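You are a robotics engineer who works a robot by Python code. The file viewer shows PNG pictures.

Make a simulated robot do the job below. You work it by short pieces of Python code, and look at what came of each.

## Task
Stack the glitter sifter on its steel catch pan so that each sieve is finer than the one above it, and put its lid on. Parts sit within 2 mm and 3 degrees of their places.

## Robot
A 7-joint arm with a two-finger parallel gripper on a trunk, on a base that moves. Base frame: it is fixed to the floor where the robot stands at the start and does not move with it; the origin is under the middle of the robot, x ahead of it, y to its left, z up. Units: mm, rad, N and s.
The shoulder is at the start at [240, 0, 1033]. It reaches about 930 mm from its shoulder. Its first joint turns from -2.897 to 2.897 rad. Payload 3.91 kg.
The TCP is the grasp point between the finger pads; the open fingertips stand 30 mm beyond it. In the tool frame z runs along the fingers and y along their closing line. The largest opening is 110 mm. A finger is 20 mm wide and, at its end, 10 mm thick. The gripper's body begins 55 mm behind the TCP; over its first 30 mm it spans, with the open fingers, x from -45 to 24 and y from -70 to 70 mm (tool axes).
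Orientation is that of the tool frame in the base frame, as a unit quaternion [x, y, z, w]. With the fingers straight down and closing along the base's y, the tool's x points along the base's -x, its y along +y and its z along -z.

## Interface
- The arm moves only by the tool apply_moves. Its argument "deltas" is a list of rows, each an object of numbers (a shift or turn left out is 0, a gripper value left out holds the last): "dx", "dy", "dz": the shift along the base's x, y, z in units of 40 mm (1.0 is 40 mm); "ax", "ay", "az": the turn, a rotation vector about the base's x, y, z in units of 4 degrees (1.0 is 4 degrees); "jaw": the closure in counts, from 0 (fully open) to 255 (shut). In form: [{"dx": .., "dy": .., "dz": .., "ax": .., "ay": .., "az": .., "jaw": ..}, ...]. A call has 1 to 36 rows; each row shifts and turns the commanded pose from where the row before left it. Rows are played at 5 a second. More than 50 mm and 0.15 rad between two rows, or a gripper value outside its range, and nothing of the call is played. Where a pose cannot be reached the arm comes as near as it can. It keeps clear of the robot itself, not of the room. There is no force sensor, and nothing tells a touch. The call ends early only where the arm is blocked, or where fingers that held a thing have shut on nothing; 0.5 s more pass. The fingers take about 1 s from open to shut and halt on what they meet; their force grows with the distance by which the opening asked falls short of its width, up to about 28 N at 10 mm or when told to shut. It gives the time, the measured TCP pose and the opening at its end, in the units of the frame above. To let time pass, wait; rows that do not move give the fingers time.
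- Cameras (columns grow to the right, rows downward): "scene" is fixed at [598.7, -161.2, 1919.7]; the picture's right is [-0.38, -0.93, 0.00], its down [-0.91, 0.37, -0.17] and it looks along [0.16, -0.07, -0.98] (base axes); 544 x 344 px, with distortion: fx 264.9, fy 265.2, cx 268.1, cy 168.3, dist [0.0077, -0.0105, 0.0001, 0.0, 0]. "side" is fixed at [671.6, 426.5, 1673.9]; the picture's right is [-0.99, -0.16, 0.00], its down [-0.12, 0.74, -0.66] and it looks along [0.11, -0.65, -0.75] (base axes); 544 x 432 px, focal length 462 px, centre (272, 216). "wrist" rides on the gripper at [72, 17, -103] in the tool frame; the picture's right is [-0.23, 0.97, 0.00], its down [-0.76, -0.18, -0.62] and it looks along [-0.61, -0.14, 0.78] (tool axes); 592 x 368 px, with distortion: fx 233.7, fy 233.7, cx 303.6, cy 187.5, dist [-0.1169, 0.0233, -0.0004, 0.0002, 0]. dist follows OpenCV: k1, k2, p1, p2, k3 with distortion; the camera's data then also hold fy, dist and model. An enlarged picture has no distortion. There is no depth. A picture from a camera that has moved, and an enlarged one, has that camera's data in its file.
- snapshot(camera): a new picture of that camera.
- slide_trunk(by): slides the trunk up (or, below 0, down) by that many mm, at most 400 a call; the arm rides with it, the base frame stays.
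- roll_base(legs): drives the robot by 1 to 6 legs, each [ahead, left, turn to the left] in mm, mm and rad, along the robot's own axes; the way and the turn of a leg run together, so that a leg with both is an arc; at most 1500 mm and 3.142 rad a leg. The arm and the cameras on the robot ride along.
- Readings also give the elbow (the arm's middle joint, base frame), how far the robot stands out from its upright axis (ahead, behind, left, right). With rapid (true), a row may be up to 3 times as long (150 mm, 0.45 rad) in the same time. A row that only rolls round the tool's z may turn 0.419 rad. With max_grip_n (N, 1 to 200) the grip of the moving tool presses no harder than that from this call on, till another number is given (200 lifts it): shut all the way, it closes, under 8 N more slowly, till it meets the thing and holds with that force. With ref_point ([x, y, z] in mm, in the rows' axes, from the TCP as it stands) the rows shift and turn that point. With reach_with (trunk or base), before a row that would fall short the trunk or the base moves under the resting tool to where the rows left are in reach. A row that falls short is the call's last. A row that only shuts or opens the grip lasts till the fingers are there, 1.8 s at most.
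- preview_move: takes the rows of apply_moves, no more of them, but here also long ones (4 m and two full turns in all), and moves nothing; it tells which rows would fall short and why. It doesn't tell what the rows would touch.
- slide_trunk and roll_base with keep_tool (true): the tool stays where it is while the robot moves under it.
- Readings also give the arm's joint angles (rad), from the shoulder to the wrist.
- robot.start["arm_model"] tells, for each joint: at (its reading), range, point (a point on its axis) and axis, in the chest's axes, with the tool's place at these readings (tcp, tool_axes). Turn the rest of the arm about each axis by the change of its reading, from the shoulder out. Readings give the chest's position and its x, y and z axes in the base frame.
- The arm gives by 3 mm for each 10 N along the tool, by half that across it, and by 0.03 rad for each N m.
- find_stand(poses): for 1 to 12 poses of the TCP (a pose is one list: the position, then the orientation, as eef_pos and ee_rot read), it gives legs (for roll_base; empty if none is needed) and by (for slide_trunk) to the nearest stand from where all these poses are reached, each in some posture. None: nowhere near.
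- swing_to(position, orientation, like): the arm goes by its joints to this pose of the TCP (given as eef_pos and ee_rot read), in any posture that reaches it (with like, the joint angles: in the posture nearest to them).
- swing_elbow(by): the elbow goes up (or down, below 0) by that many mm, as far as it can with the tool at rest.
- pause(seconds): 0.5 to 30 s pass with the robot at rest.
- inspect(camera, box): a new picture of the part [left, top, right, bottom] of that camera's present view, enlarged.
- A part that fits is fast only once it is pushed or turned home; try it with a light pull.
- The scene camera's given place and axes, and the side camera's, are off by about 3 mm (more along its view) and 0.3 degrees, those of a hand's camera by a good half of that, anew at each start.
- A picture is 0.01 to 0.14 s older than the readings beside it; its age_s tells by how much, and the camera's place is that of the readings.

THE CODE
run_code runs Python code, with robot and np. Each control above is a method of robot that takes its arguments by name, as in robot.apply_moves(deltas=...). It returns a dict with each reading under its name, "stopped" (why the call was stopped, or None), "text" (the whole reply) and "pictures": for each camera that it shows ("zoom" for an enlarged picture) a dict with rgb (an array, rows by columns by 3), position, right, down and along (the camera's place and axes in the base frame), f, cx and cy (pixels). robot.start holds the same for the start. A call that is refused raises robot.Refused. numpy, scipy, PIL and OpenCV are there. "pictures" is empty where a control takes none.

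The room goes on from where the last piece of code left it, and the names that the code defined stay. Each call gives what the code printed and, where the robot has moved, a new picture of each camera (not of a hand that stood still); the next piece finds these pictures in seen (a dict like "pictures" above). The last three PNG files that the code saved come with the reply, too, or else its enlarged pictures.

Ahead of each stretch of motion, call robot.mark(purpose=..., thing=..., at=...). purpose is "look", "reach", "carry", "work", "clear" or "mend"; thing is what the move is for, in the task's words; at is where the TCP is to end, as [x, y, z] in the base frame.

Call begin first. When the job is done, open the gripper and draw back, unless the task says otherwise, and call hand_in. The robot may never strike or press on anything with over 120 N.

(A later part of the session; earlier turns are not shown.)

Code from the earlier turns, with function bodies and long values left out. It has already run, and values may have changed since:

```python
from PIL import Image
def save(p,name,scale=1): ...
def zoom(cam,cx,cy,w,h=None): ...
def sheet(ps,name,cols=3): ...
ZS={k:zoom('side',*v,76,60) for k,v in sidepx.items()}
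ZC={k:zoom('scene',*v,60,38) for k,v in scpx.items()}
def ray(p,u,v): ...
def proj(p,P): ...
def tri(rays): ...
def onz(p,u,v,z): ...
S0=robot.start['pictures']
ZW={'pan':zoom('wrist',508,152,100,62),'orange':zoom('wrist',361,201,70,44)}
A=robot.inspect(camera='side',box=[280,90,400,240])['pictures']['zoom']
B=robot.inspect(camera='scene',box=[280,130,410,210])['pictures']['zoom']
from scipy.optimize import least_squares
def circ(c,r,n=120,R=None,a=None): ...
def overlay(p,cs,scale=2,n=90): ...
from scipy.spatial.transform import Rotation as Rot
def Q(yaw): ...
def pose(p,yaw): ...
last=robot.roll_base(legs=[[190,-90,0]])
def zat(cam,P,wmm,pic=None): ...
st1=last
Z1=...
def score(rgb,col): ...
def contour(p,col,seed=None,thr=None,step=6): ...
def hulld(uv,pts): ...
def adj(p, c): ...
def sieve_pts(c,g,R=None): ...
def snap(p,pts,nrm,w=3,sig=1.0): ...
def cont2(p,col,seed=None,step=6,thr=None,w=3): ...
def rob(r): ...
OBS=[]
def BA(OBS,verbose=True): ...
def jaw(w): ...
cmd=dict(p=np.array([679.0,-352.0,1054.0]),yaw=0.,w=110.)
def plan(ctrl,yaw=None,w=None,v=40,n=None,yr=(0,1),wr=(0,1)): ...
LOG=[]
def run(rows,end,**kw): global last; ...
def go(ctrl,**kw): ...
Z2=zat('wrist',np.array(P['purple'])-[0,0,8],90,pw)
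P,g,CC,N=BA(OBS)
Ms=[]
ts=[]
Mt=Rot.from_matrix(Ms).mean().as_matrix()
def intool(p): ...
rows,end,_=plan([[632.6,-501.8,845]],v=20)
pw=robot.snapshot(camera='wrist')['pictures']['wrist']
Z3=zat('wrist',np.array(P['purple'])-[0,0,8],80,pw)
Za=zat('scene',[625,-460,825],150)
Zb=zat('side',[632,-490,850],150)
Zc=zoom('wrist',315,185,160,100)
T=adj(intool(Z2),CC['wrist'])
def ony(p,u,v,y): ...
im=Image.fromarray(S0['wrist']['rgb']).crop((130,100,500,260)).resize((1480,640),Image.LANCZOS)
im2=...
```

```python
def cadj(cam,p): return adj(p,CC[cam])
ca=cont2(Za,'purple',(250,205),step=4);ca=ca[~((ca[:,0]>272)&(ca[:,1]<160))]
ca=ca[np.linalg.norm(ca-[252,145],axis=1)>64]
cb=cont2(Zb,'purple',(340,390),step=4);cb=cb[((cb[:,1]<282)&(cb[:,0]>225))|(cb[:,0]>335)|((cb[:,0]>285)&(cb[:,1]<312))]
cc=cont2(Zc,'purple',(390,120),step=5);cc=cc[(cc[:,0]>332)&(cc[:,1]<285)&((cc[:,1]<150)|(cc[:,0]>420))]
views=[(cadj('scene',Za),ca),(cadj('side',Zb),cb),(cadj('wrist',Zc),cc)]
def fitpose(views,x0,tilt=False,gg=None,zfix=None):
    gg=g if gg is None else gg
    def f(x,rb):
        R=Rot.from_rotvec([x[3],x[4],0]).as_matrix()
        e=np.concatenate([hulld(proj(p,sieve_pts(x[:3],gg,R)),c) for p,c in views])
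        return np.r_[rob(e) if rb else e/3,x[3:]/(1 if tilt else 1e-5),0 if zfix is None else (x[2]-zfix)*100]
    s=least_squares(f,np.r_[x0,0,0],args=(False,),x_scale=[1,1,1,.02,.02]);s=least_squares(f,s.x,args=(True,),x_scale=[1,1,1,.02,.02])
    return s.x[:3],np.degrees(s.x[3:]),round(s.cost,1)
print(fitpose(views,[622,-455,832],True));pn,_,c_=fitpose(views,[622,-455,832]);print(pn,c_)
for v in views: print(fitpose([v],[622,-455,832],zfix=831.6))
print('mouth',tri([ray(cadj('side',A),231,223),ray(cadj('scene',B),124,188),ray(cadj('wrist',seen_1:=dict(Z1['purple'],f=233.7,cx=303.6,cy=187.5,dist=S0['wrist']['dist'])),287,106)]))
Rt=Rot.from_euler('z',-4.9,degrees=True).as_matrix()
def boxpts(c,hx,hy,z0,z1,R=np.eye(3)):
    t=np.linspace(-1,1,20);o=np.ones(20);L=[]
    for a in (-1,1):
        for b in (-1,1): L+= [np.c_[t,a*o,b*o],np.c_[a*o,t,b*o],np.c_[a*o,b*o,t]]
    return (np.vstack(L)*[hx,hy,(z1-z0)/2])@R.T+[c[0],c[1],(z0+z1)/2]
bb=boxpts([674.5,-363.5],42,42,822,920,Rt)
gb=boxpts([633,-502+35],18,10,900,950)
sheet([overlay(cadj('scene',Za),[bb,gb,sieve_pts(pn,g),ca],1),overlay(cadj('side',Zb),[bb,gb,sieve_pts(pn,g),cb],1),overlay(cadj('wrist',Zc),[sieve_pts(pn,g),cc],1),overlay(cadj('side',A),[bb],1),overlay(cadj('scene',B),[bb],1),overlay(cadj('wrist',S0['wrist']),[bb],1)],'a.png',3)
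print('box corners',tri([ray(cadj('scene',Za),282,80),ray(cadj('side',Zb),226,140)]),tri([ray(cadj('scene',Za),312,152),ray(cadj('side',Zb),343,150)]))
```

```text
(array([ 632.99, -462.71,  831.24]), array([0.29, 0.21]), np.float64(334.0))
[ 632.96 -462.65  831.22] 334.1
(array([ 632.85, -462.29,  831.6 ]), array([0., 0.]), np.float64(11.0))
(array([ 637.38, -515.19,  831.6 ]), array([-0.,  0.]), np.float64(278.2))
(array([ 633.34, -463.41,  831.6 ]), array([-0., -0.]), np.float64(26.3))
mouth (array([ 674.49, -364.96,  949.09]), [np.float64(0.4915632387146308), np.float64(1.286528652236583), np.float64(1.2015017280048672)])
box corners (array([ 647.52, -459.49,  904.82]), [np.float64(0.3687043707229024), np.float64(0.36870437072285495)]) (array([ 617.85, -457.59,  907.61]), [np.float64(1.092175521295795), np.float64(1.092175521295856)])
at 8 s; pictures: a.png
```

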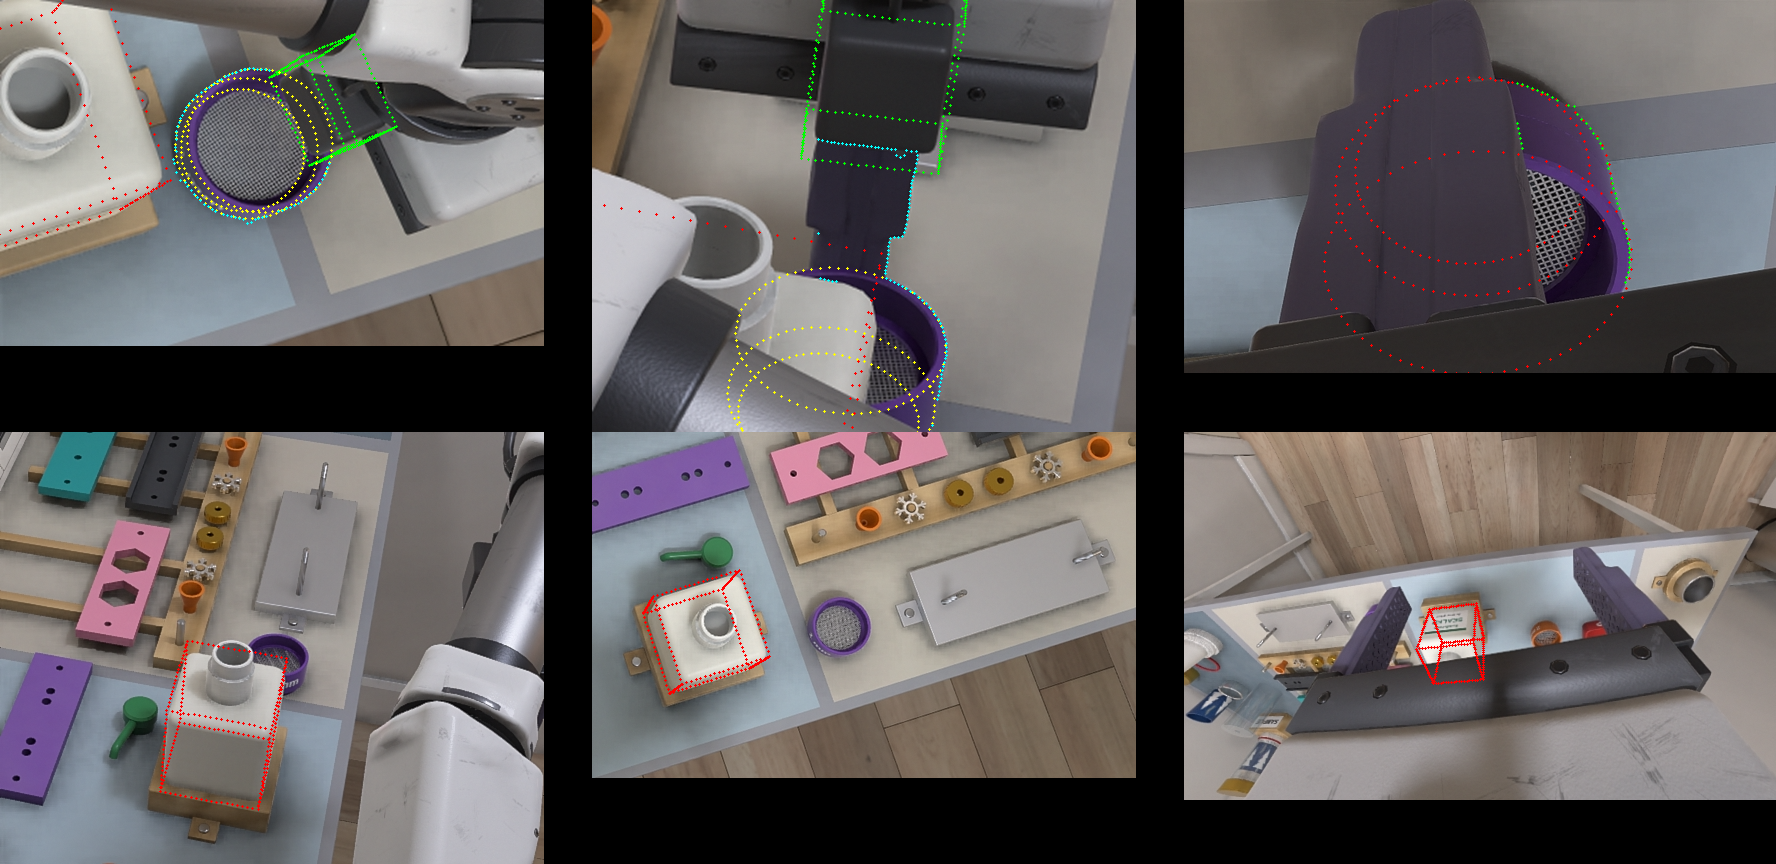

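```python
robot.mark(purpose='mend',thing='1 mm sieve (purple)',at=[633,-463,843])
# sieve relative to the hand, from the hand camera alone
rel=np.array([633.3,-463.3,831.6])-(Zc['position']-Q(90).apply([72.3,17,-103]));print(rel)
cmd['w']=80
rows,end,_=plan([cmd['p']+[rel[0],rel[1],-2]],v=20)
run([dict(jaw=jaw(80))]+rows,end)
pw=robot.snapshot(camera='wrist')['pictures']['wrist'];print(pw['position'])
HB=[190,75,414,215]
def hz(): return robot.inspect(camera='wrist',box=HB)['pictures']['zoom']
def atcmd(p,pos=None,yaw=None):
    # hand camera placed by the commanded pose
    pos=cmd['p'] if pos is None else pos;R=Q(cmd['yaw'] if yaw is None else yaw).as_matrix()
    q=dict(p);q['position']=pos+R@[72.3,17,-103.];q['right'],q['down'],q['along']=(R@Mt).T;return adj(q,CC['wrist'])
Z4=hz();c4=cont2(Z4,'purple',(300,300),thr=.075) if False else cont2(Z4,'purple',thr=.08)
f4=fitpose([(atcmd(Z4),c4)],pn);print(f4,f4[0]-cmd['p'])
sheet([overlay(atcmd(Z4),[sieve_pts(f4[0],g),c4])],'a.png',1)
```

```text
[  0.1  38.8 -12.7]
3 rows; stopped None | t 9.7 cmd [ 632.7 -463.   843. ] meas [634.5, -464.4, 843.4] rot err [ 0.16 -0.    0.16] w 80.4 q [0.044, 1.815, 1.674, 2.077, 1.403, 1.367, -0.52] elbow [780.3, -141.3, 1116.8] [330.5, -90.6, 1033.9]
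[ 616.3 -535.8  947.1]
(array([ 633.21, -461.91,  830.07]), array([0., 0.]), np.float64(17.6)) [  0.51   1.09 -12.93]
at 10 s; pictures: scene, wrist, side, a.png
```

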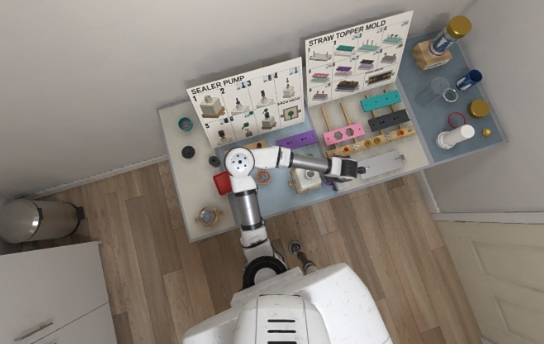

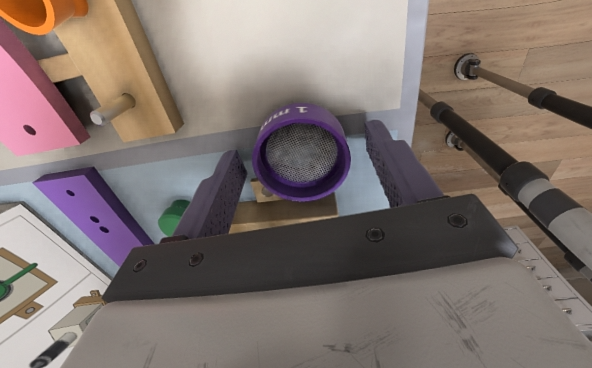

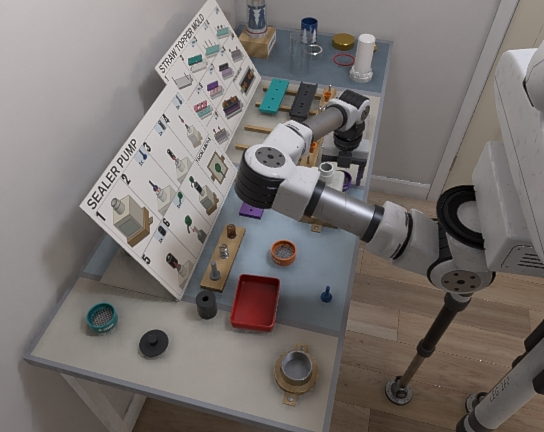

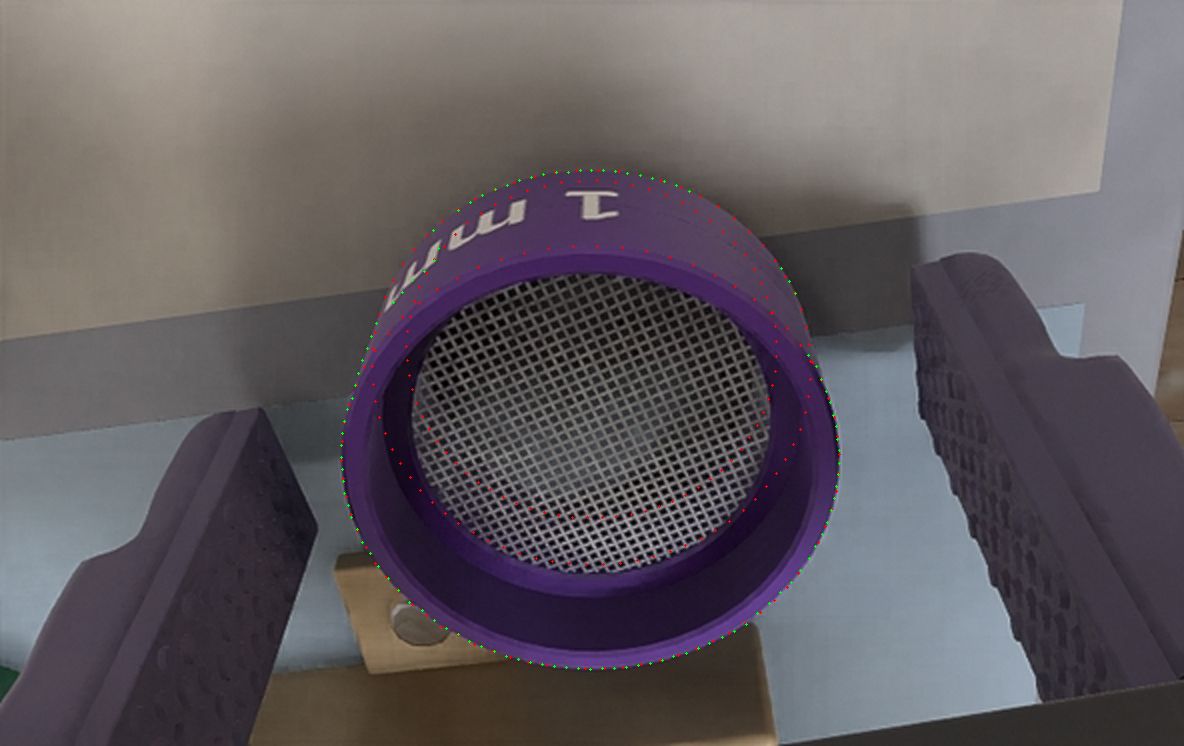

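```python
run([dict(jaw=jaw(52))],dict(w=52),max_grip_n=14)
Z5=hz();c5=cont2(Z5,'purple',thr=.08)
f5=fitpose([(atcmd(Z5),c5)],pn,True);print(f5,f5[0]-cmd['p'])
sheet([overlay(atcmd(Z5),[sieve_pts(f5[0],g),c5])],'a.png',1)
```

```text
1 rows; stopped None | t 11.2 cmd [ 632.7 -463.   843. ] meas [634.6, -464.3, 843.5] rot err [0.08 0.08 0.16] w 57.4 q [0.044, 1.815, 1.674, 2.077, 1.403, 1.367, -0.522] elbow [780.3, -141.3, 1116.8] [330.5, -90.5, 1033.9]
(array([ 633.04, -462.37,  830.05]), array([0.82, 0.49]), np.float64(41.9)) [  0.34   0.63 -12.95]
at 11 s; pictures: scene, wrist, side, a.png
```

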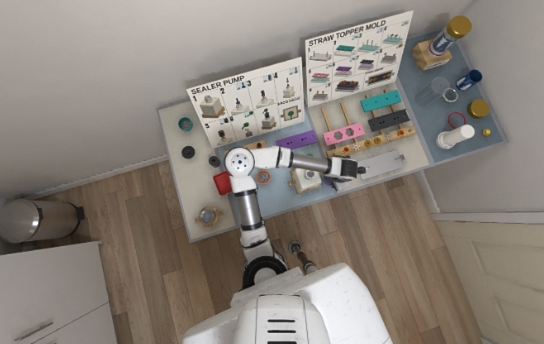

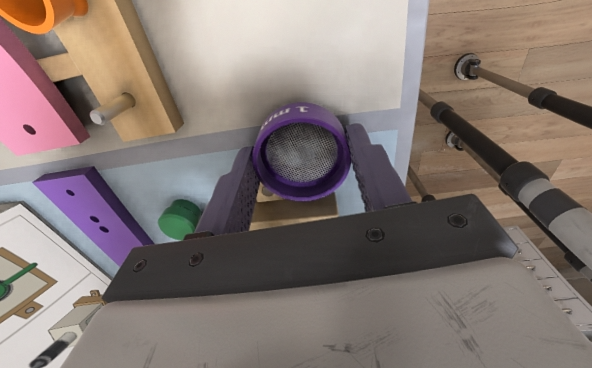

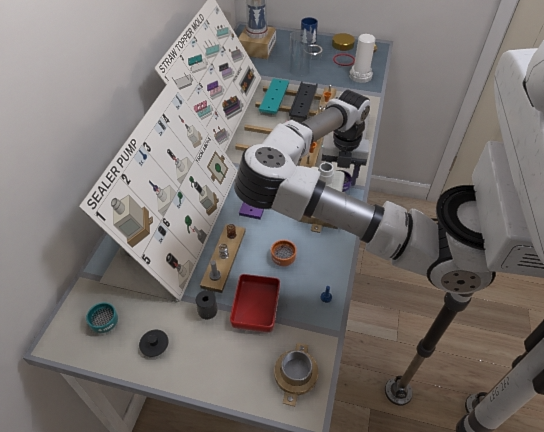

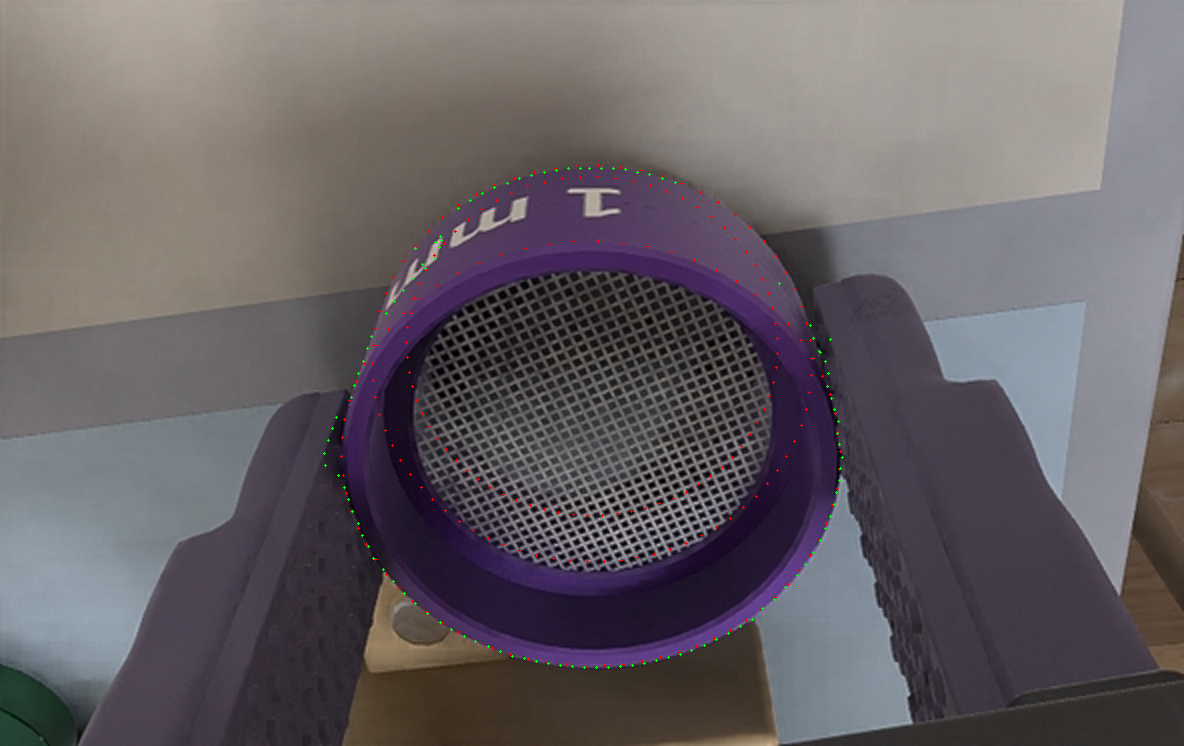

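```python
def fitcirc(views,c0,r,w=(8,4,3),zfix=None,fitr=False):
    # views: (picture, mask function on uv or None)
    c=np.array(c0,float)
    for ww in w:
        D=[]
        for p,m in views:
            uv=proj(p,circ(c,r,180));t=np.roll(uv,-1,0)-np.roll(uv,1,0);n=np.c_[t[:,1],-t[:,0]];n/=np.linalg.norm(n,axis=1)[:,None]
            q,s=snap(p,uv,n,ww);ok=s>0.15
            if m is not None: ok&=m(uv)
            D.append(q[ok])
        f=lambda x:np.r_[np.concatenate([rob(hulld(proj(p,circ(x[:3],x[3],180)),q)) for (p,m),q in zip(views,D)]),0 if zfix is None else (x[2]-zfix)*100,(x[3]-r)*(0.01 if fitr else 100)]
        s=least_squares(f,np.r_[c,r]);c=s.x[:3];r=s.x[3]
    return c,r,D,s.cost
pv_=[(cadj('side',ZS['pan']),None),(cadj('scene',ZC['pan']),None),(cadj('wrist',ZW['pan']),None)]
p0=tri([ray(pv_[0][0],278,183),ray(pv_[1][0],262,176),ray(pv_[2][0],322,219)]);print(p0)
pan,rp,D_,c_=fitcirc(pv_,p0[0],28.8,w=(3,3),fitr=True);print(pan,rp,c_)
sheet([overlay(v[0],[[*pan,rp]],1) for v in pv_],'b.png')
rows,end,tr=plan([[631,-467,940],[628,-467,1035],[640,-250,1035],[pan[0],pan[1],1010],[pan[0]-.3,pan[1]-.6,925]],v=46)
print(tr);pv=robot.preview_move(deltas=rows);print(pv['text'])
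if 'every row is in reach' in pv['text'] and np.linalg.norm(pan-[683,64,840])<6:
    robot.mark(purpose='carry',thing='1 mm sieve (purple) onto the steel catch pan',at=[float(pan[0]),float(pan[1]),float(pan[2]+24+13)])
    run(rows,end)
    Z6=robot.inspect(camera='wrist',box=[190,70,414,210])['pictures']['zoom']
    sheet([overlay(atcmd(Z6),[sieve_pts(cmd['p']+[.34,.63,-12.95],g),[*pan,rp]])],'a.png',1)
```

```text
(array([681.28,  65.15, 839.42]), [np.float64(0.4371723279276968), np.float64(0.6623033986978103), np.float64(0.7412139917924236)])
[681.52  64.56 840.4 ] 28.824111898629905 193.3575112391009
[[ 632.7  -463.    843.     90.     52.  ]
 [ 632.63 -463.17  847.11   90.     52.  ]
 [ 632.41 -463.66  859.42   90.     52.  ]
 [ 632.03 -464.44  879.95   90.     52.  ]
 [ 631.46 -465.43  908.69   90.     52.  ]
 [ 630.64 -466.45  945.66   90.     52.  ]
 [ 629.4  -466.86  990.84   90.     52.  ]
 [ 629.91 -439.13 1023.45   90.     52.  ]
 [ 632.02 -395.24 1033.34   90.     52.  ]
 [ 634.48 -350.16 1034.98   90.     52.  ]
 [ 637.61 -305.07 1034.32   90.     52.  ]
 [ 641.52 -260.06 1032.85   90.     52.  ]
 [ 646.04 -215.13 1030.74   90.     52.  ]
 [ 651.07 -170.29 1028.1    90.     52.  ]
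 [ 656.52 -125.52 1025.01   90.     52.  ]
 [ 662.33  -80.83 1021.43   90.     52.  ]
 [ 668.16  -36.54 1014.69   90.     52.  ]
 [ 673.79    6.28 1001.58   90.     52.  ]
 [ 677.89   37.67  982.72   90.     52.  ]
 [ 680.22   55.68  960.63   90.     52.  ]
 [ 681.06   62.48  941.34   90.     52.  ]
 [ 681.22   63.89  929.11   90.     52.  ]
 [ 681.22   63.96  925.     90.     52.  ]]
every row is in reach
22 rows; stopped None | t 16.0 cmd [681.22  63.96 925.  ] meas [682.0, 63.9, 924.6] rot err [ 0.16 -0.    0.16] w 57.1 q [-1.787, 1.677, 1.269, 2.452, 1.271, 1.679, 0.873] elbow [388.2, 265.3, 1085.6] [331.0, -89.5, 1032.4]
at 16 s; pictures: scene, wrist, side, b.png, a.png
```

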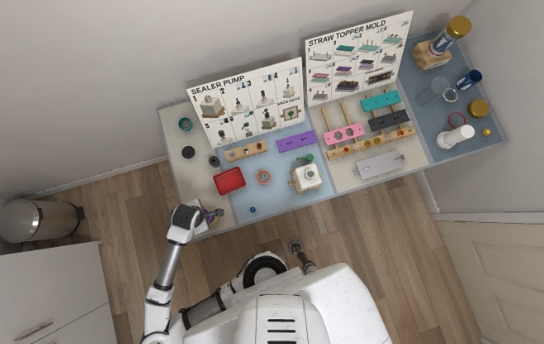

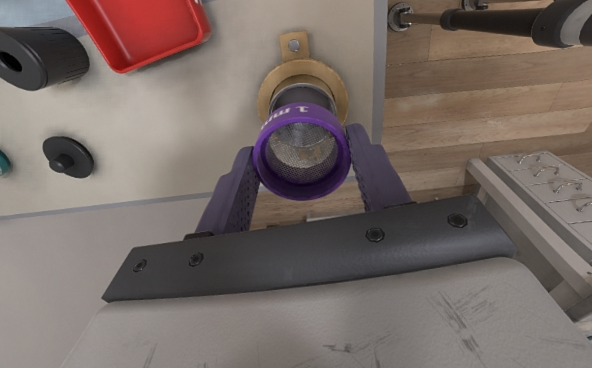

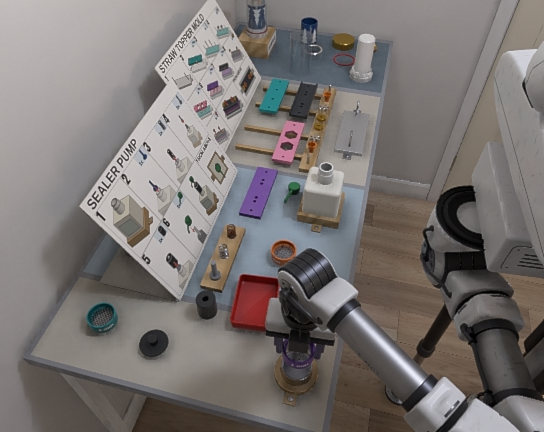

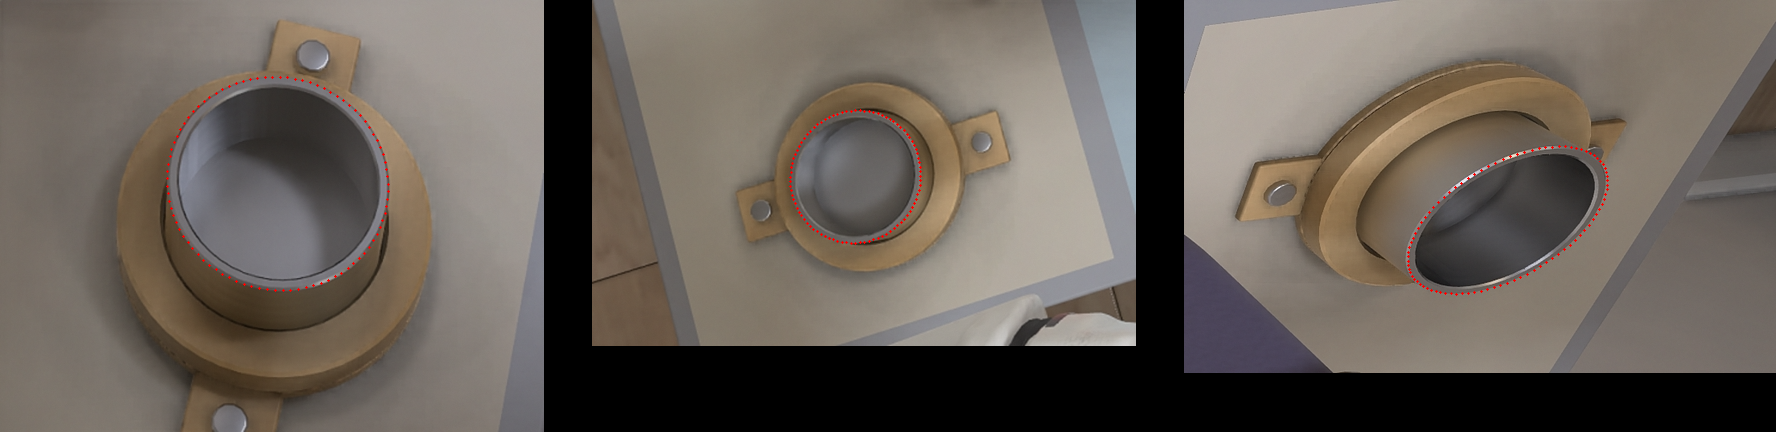

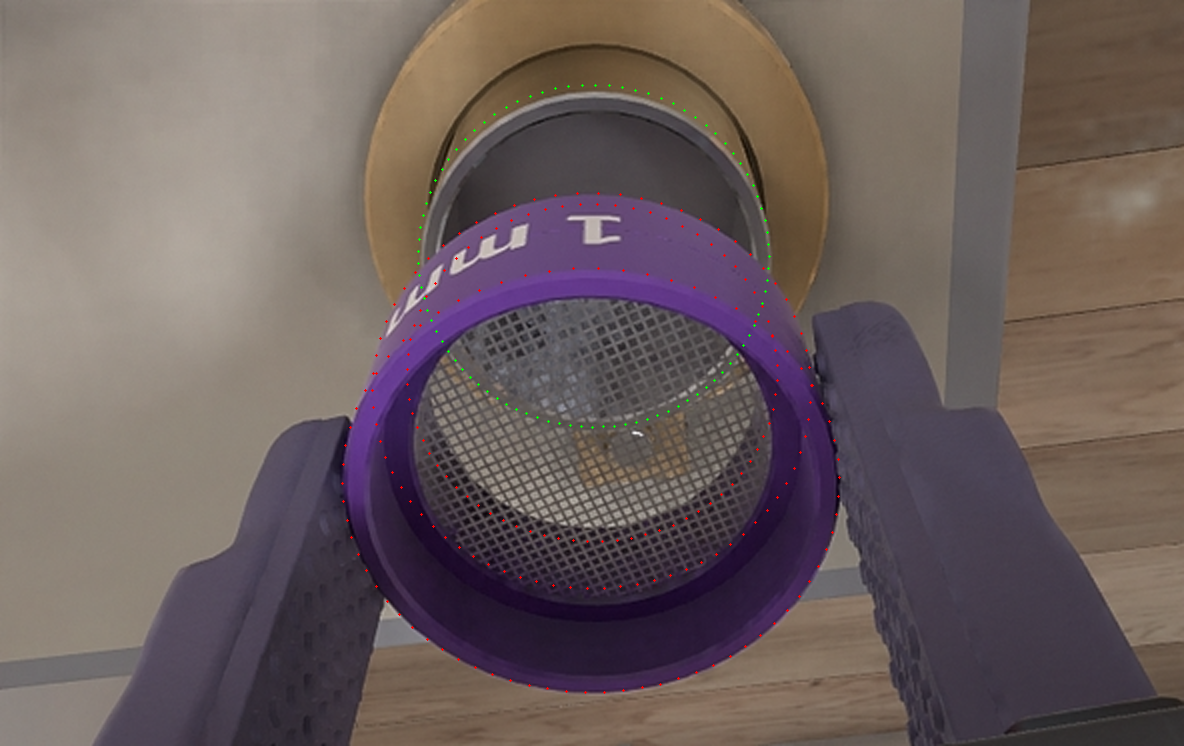

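```python
Z7=robot.inspect(camera='wrist',box=[215,55,390,165])['pictures']['zoom']
Z8=zat('side',pan+[0,0,35],95)
sv=cmd['p']+[.34,.63,-12.95]
sheet([overlay(atcmd(Z7),[[*pan,rp],[*pan,25.8]])],'a.png',1)
sheet([overlay(cadj('side',Z8),[sieve_pts(sv,g),[*pan,rp]])],'b.png',1)
# holder ring, seen on both sides, as a second reference
hv=[(cadj('side',ZS['pan']),None),(cadj('scene',ZC['pan']),None),(cadj('wrist',ZW['pan']),None)]
print('screws',tri([ray(hv[0][0],313,56),ray(hv[1][0],390,141),ray(hv[2][0],97,194)]),tri([ray(hv[0][0],229,419),ray(hv[1][0],168,209)]))
Z9=zoom('wrist',294,46,80,50);Zl=zoom('wrist',68,157,90,56);stl=dict(cmd)
sheet([Z9,Zl],'c.png',2)
```

```text
screws (array([676.92,  12.46, 806.67]), [np.float64(0.2770780387990646), np.float64(0.20938183607931693), np.float64(0.10537152540540765)]) (array([686.32, 116.21, 809.16]), [np.float64(0.2930749899015583), np.float64(0.293074989901448)])
at 16 s; pictures: a.png, b.png, c.png
```

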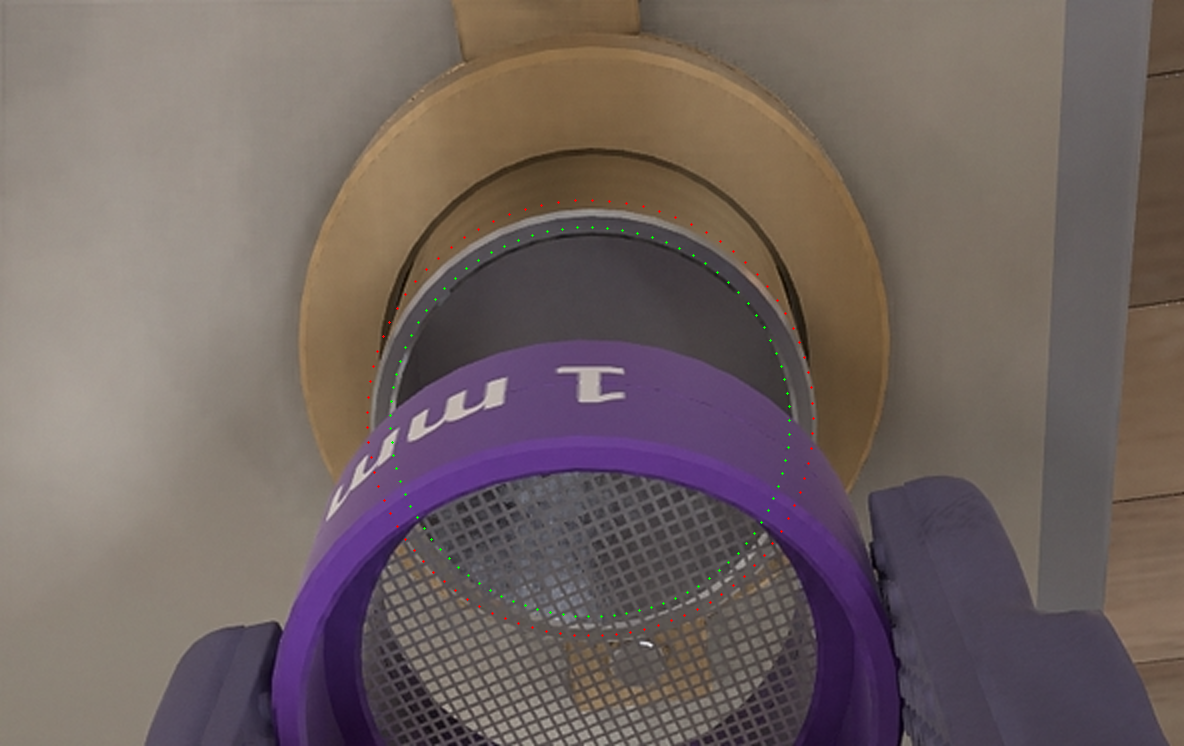

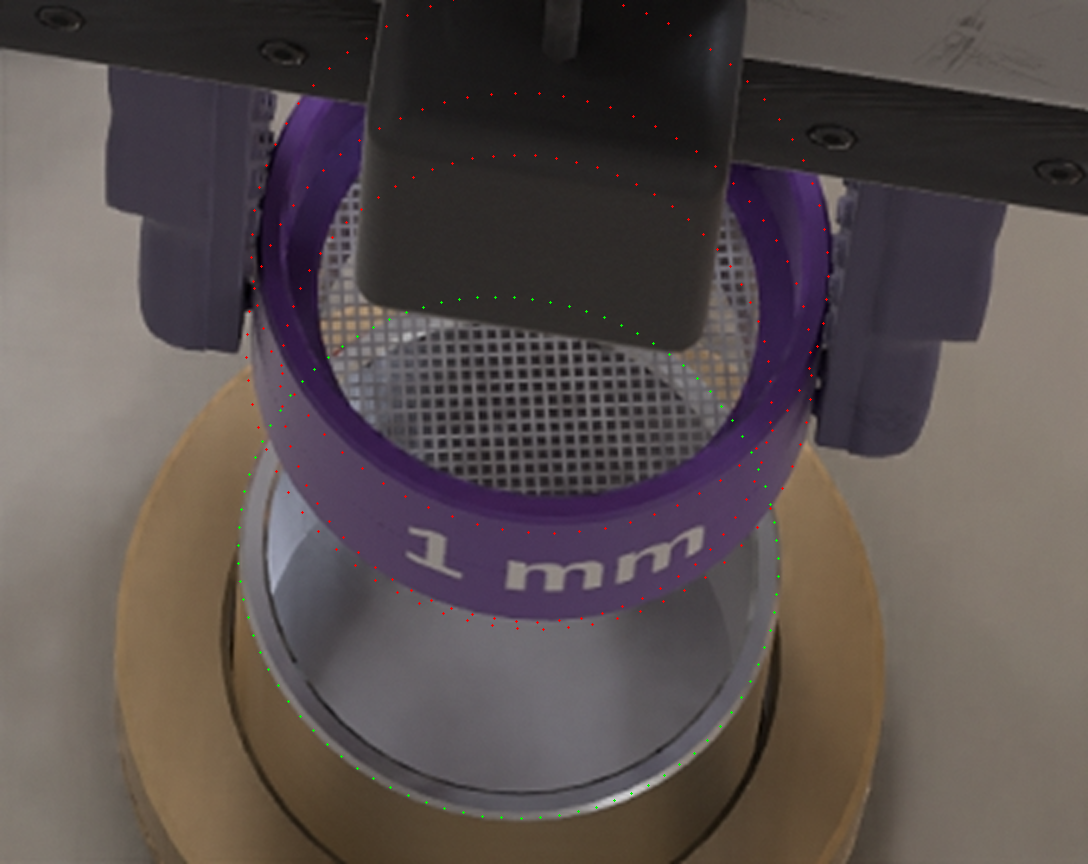

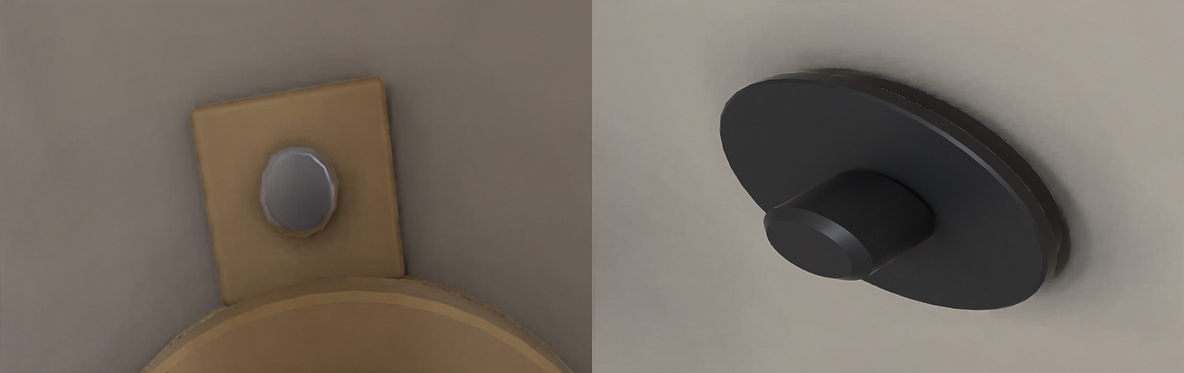

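```python
print('screw from hand cam',onz(atcmd(Z9),300,190,807.5))
go([[681.4,64.4,888.5]],v=18)
def look(top,inhand,name='a.png'):
    sv=cmd['p']+inhand
    Zw=robot.inspect(camera='wrist',box=[205,82,400,204])['pictures']['zoom']
    Zs=zat('side',np.array(top)+[0,8,8],90)
    sheet([overlay(atcmd(Zw),[sieve_pts(sv,g),[*top,rp]])],'a.png',1)
    sheet([overlay(cadj('side',Zs),[sieve_pts(sv,g),[*top,rp]])],'b.png',1)
    return Zw,Zs
ih=np.array([.34,.63,-12.95])
Zw,Zs=look(pan,ih)
```

```text
screw from hand cam [676.22  13.98 807.5 ]
3 rows; stopped None | t 17.1 cmd [681.4  64.4 888.5] meas [683.4, 63.5, 889.3] rot err [0.08 0.08 0.16] w 57.1 q [-1.792, 1.639, 1.374, 2.477, 1.375, 1.641, 0.873] elbow [385.0, 264.9, 1065.9] [331.0, -89.6, 1032.5]
at 17 s; pictures: scene, wrist, side, a.png, b.png
```

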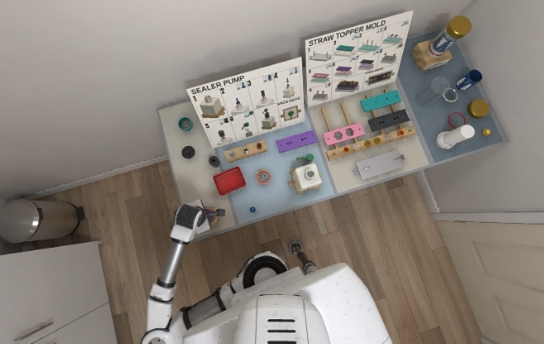

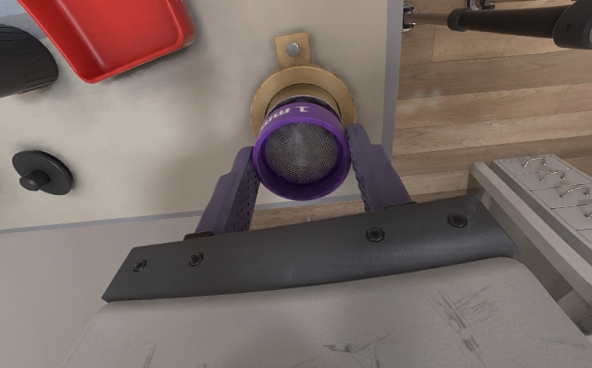

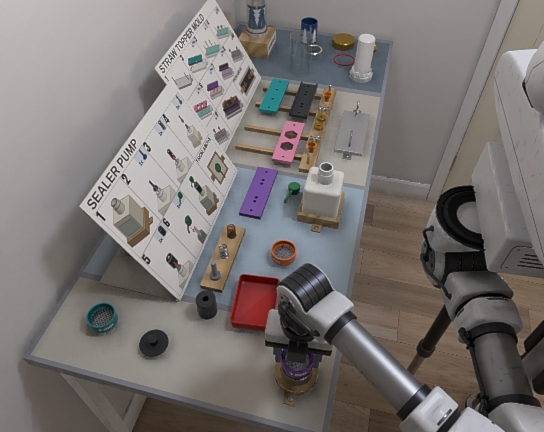

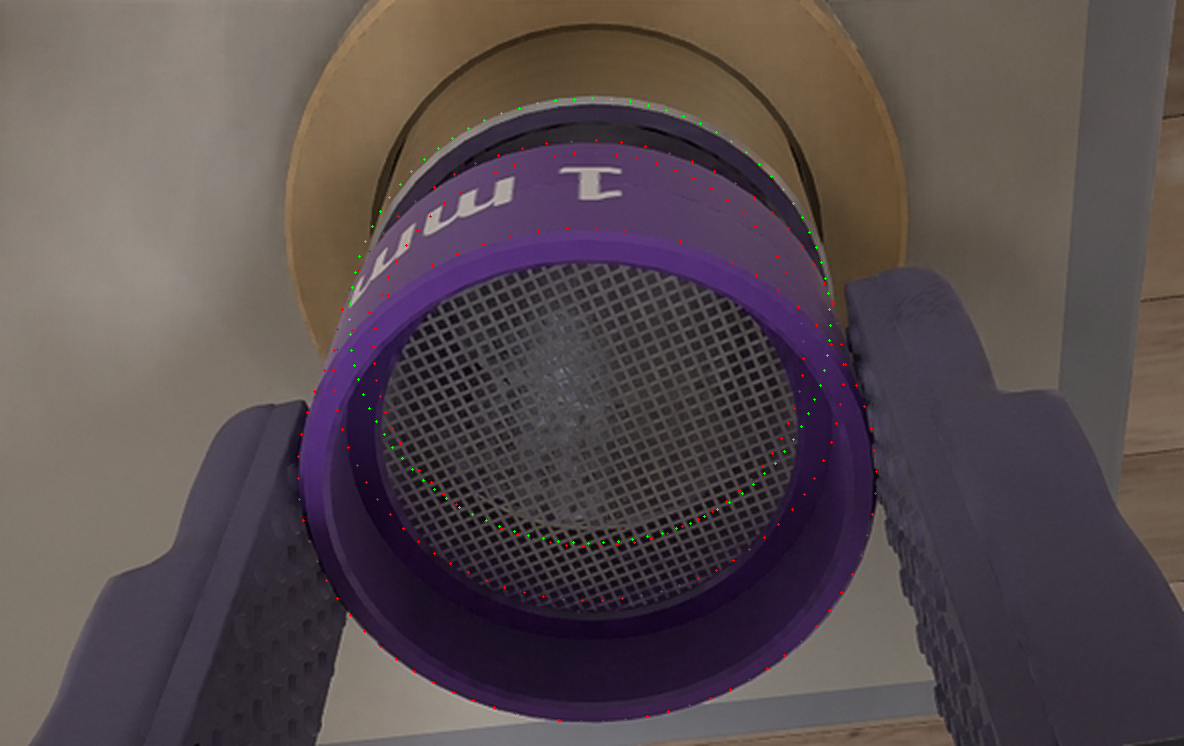

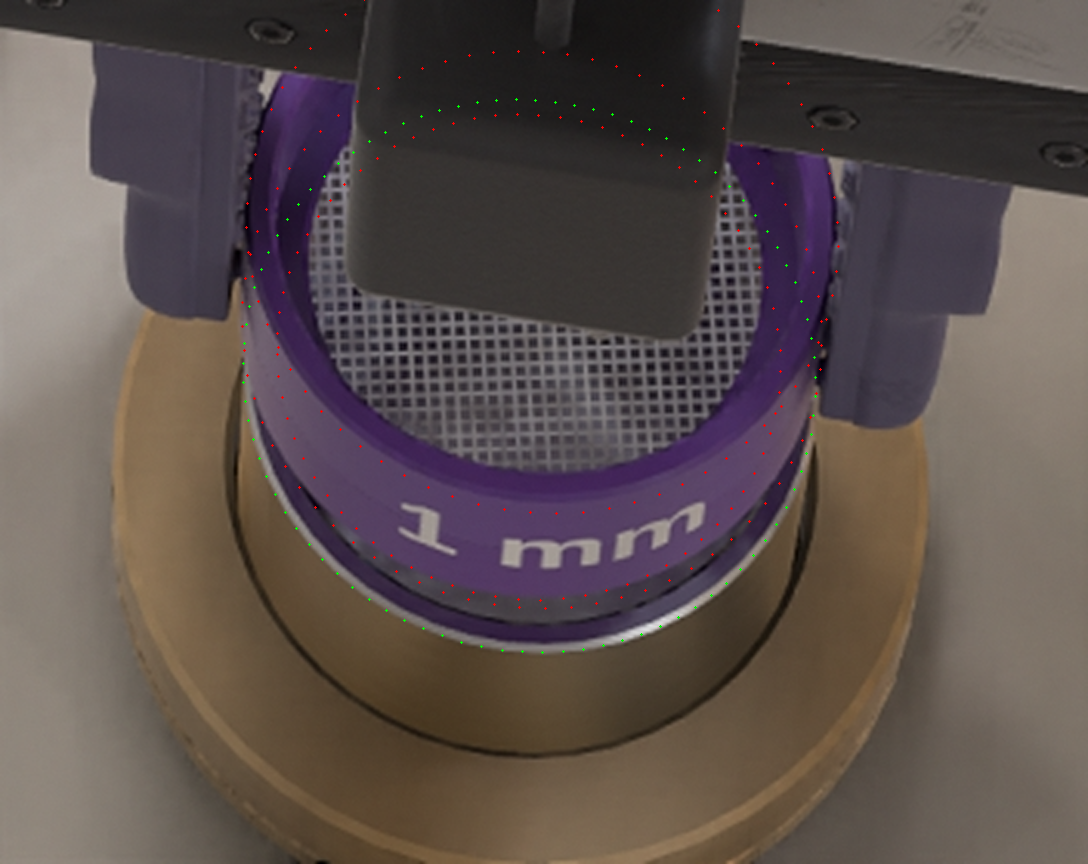

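```python
def steps(pts,w=None):
    rows=[];p=cmd['p']
    for q in pts:
        d=(np.array(q,float)-p)/40;p=np.array(q,float);rows.append(dict(dx=float(d[0]),dy=float(d[1]),dz=float(d[2])))
    return rows,dict(p=p)
x,y=681.1,64.85
run(*steps([[x,y,886],[x,y,882],[x,y,878],[x,y,875],[x,y,872.5]]))
Zw,Zs=look(pan,ih)
```

```text
5 rows; stopped None | t 18.3 cmd [681.1   64.85 872.5 ] meas [683.9, 63.8, 876.7] rot err [ 0.08 -0.08  0.16] w 57.1 q [-1.794, 1.623, 1.414, 2.485, 1.417, 1.623, 0.869] elbow [386.9, 269.2, 1057.0] [330.6, -89.7, 1032.8]
at 18 s; pictures: scene, wrist, side, a.png, b.png
```

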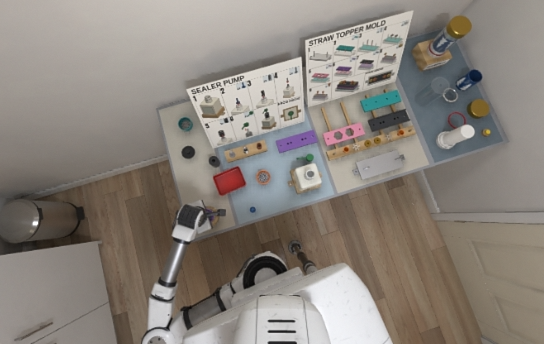

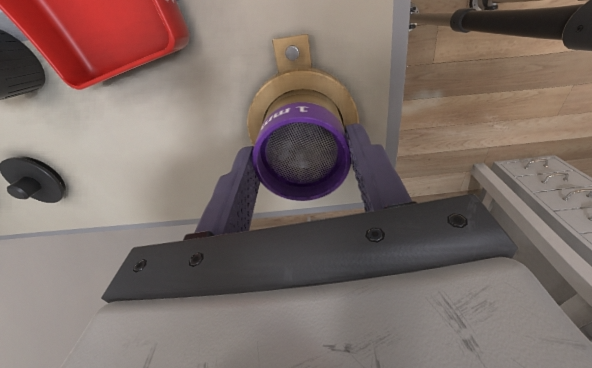

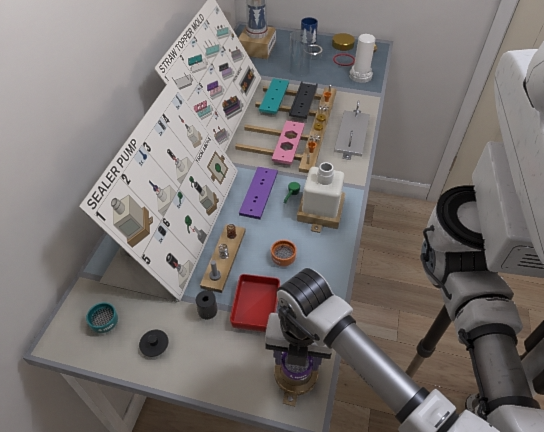

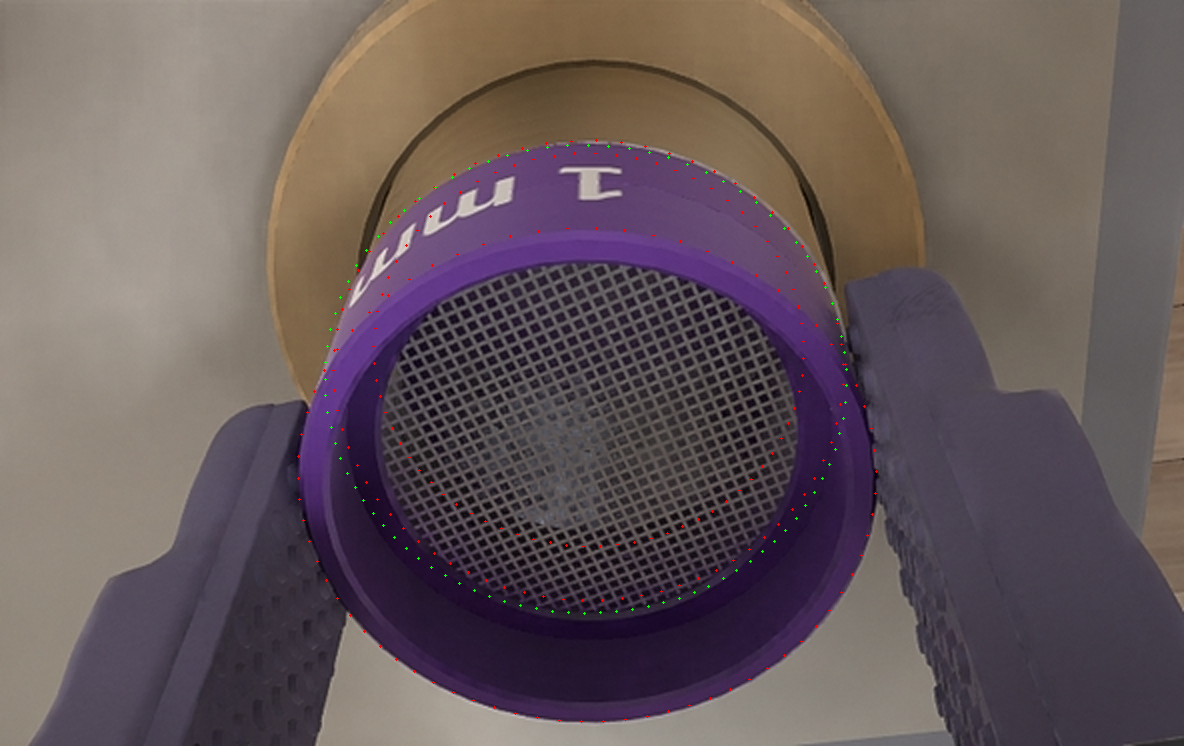

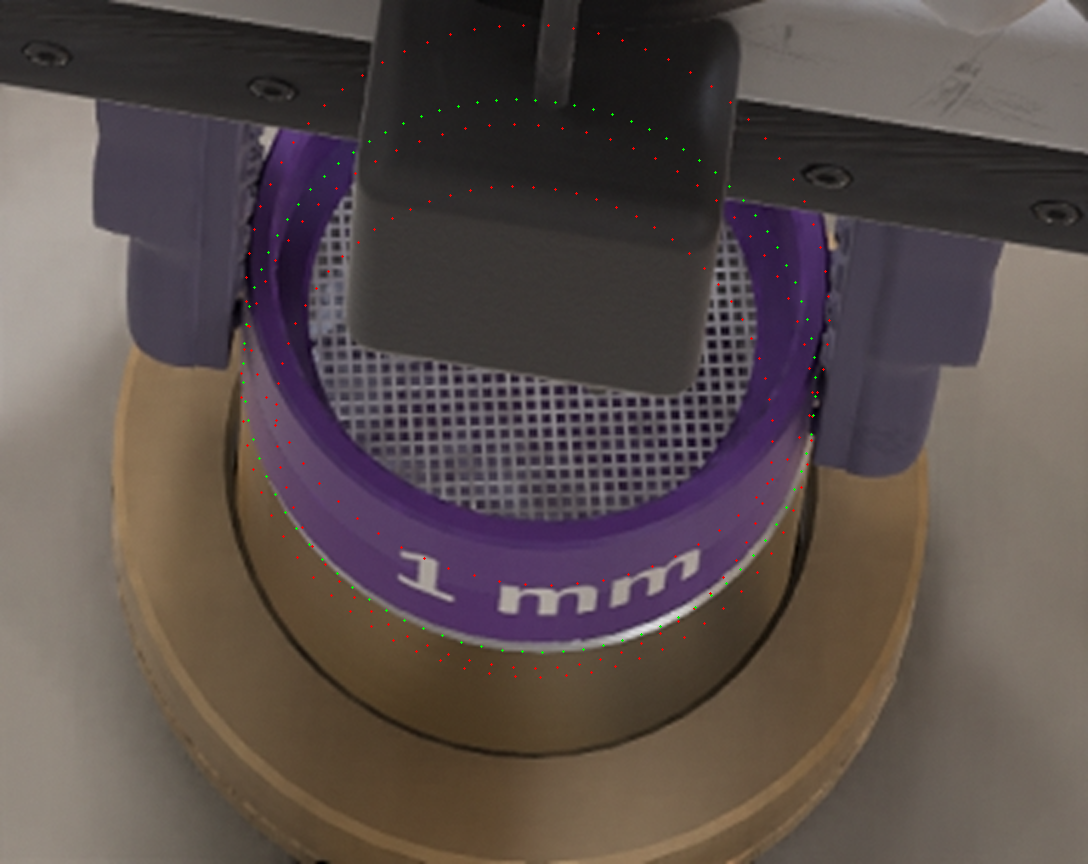

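```python
Za=zoom('wrist',300,118,98,61)
save(Za,'a.png',2)
T=atcmd(Za,np.array([681.1,64.85,877.5]))
col=np.asarray(Za['rgb']).astype(float)[:,292:300].mean(1)
gr=np.linalg.norm(np.diff(col,axis=0),axis=1)
for i in range(1,len(gr)-1):
    if gr[i]>3 and gr[i]>=gr[i-1] and gr[i]>gr[i+1] and i<240: print(i+.5,round(gr[i]),col[i-1].round(),col[i+2].round())
c=np.array([681.1,64.85,877.5])+ih;u=T['position'][:2]-c[:2];u=np.r_[u/np.linalg.norm(u),0]
for r,z in [(26,0),(26.6,0),(28.2,0),(29,-.8),(29,-23.2),(29,-24.8),(29,-26)]:print(r,z,proj(T,c+u*r+[0,0,z]))
```

```text
12.5 53 [134. 108.  78.] [72. 54. 34.]
19.5 12 [73. 55. 36.] [90. 69. 45.]
30.5 3 [99. 77. 51.] [102.  80.  53.]
95.5 41 [130. 109.  93.] [100.  70. 111.]
120.5 149 [ 96.  64. 109.] [216. 205. 200.]
125.5 121 [225. 213. 211.] [115.  86. 125.]
133.5 4 [119.  88. 133.] [120.  89. 136.]
152.5 25 [128.  99. 140.] [105.  71. 123.]
183.5 14 [108.  73. 129.] [120.  78. 154.]
193.5 16 [121.  76. 158.] [108.  62. 149.]
213.5 39 [107.  62. 147.] [ 76.  45. 106.]
216.5 13 [ 76.  45. 106.] [68. 53. 80.]
221.5 5 [72. 63. 75.] [76. 70. 78.]
223.5 14 [76. 69. 79.] [93. 88. 92.]
226.5 13 [93. 88. 92.] [103.  98. 102.]
230.5 24 [104.  99. 103.] [80. 72. 81.]
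234.5 6 [77. 69. 79.] [68. 58. 70.]
237.5 7 [68. 58. 70.] [62. 53. 64.]
26 0 [[307.83 212.93]]
26.6 0 [[307.89 206.36]]
28.2 0 [[308.08 188.64]]
29 -0.8 [[308.2  176.14]]
29 -23.2 [[309.08  90.67]]
29 -24.8 [[309.14  85.4 ]]
29 -26 [[309.18  81.51]]
at 18 s; pictures: a.png
```

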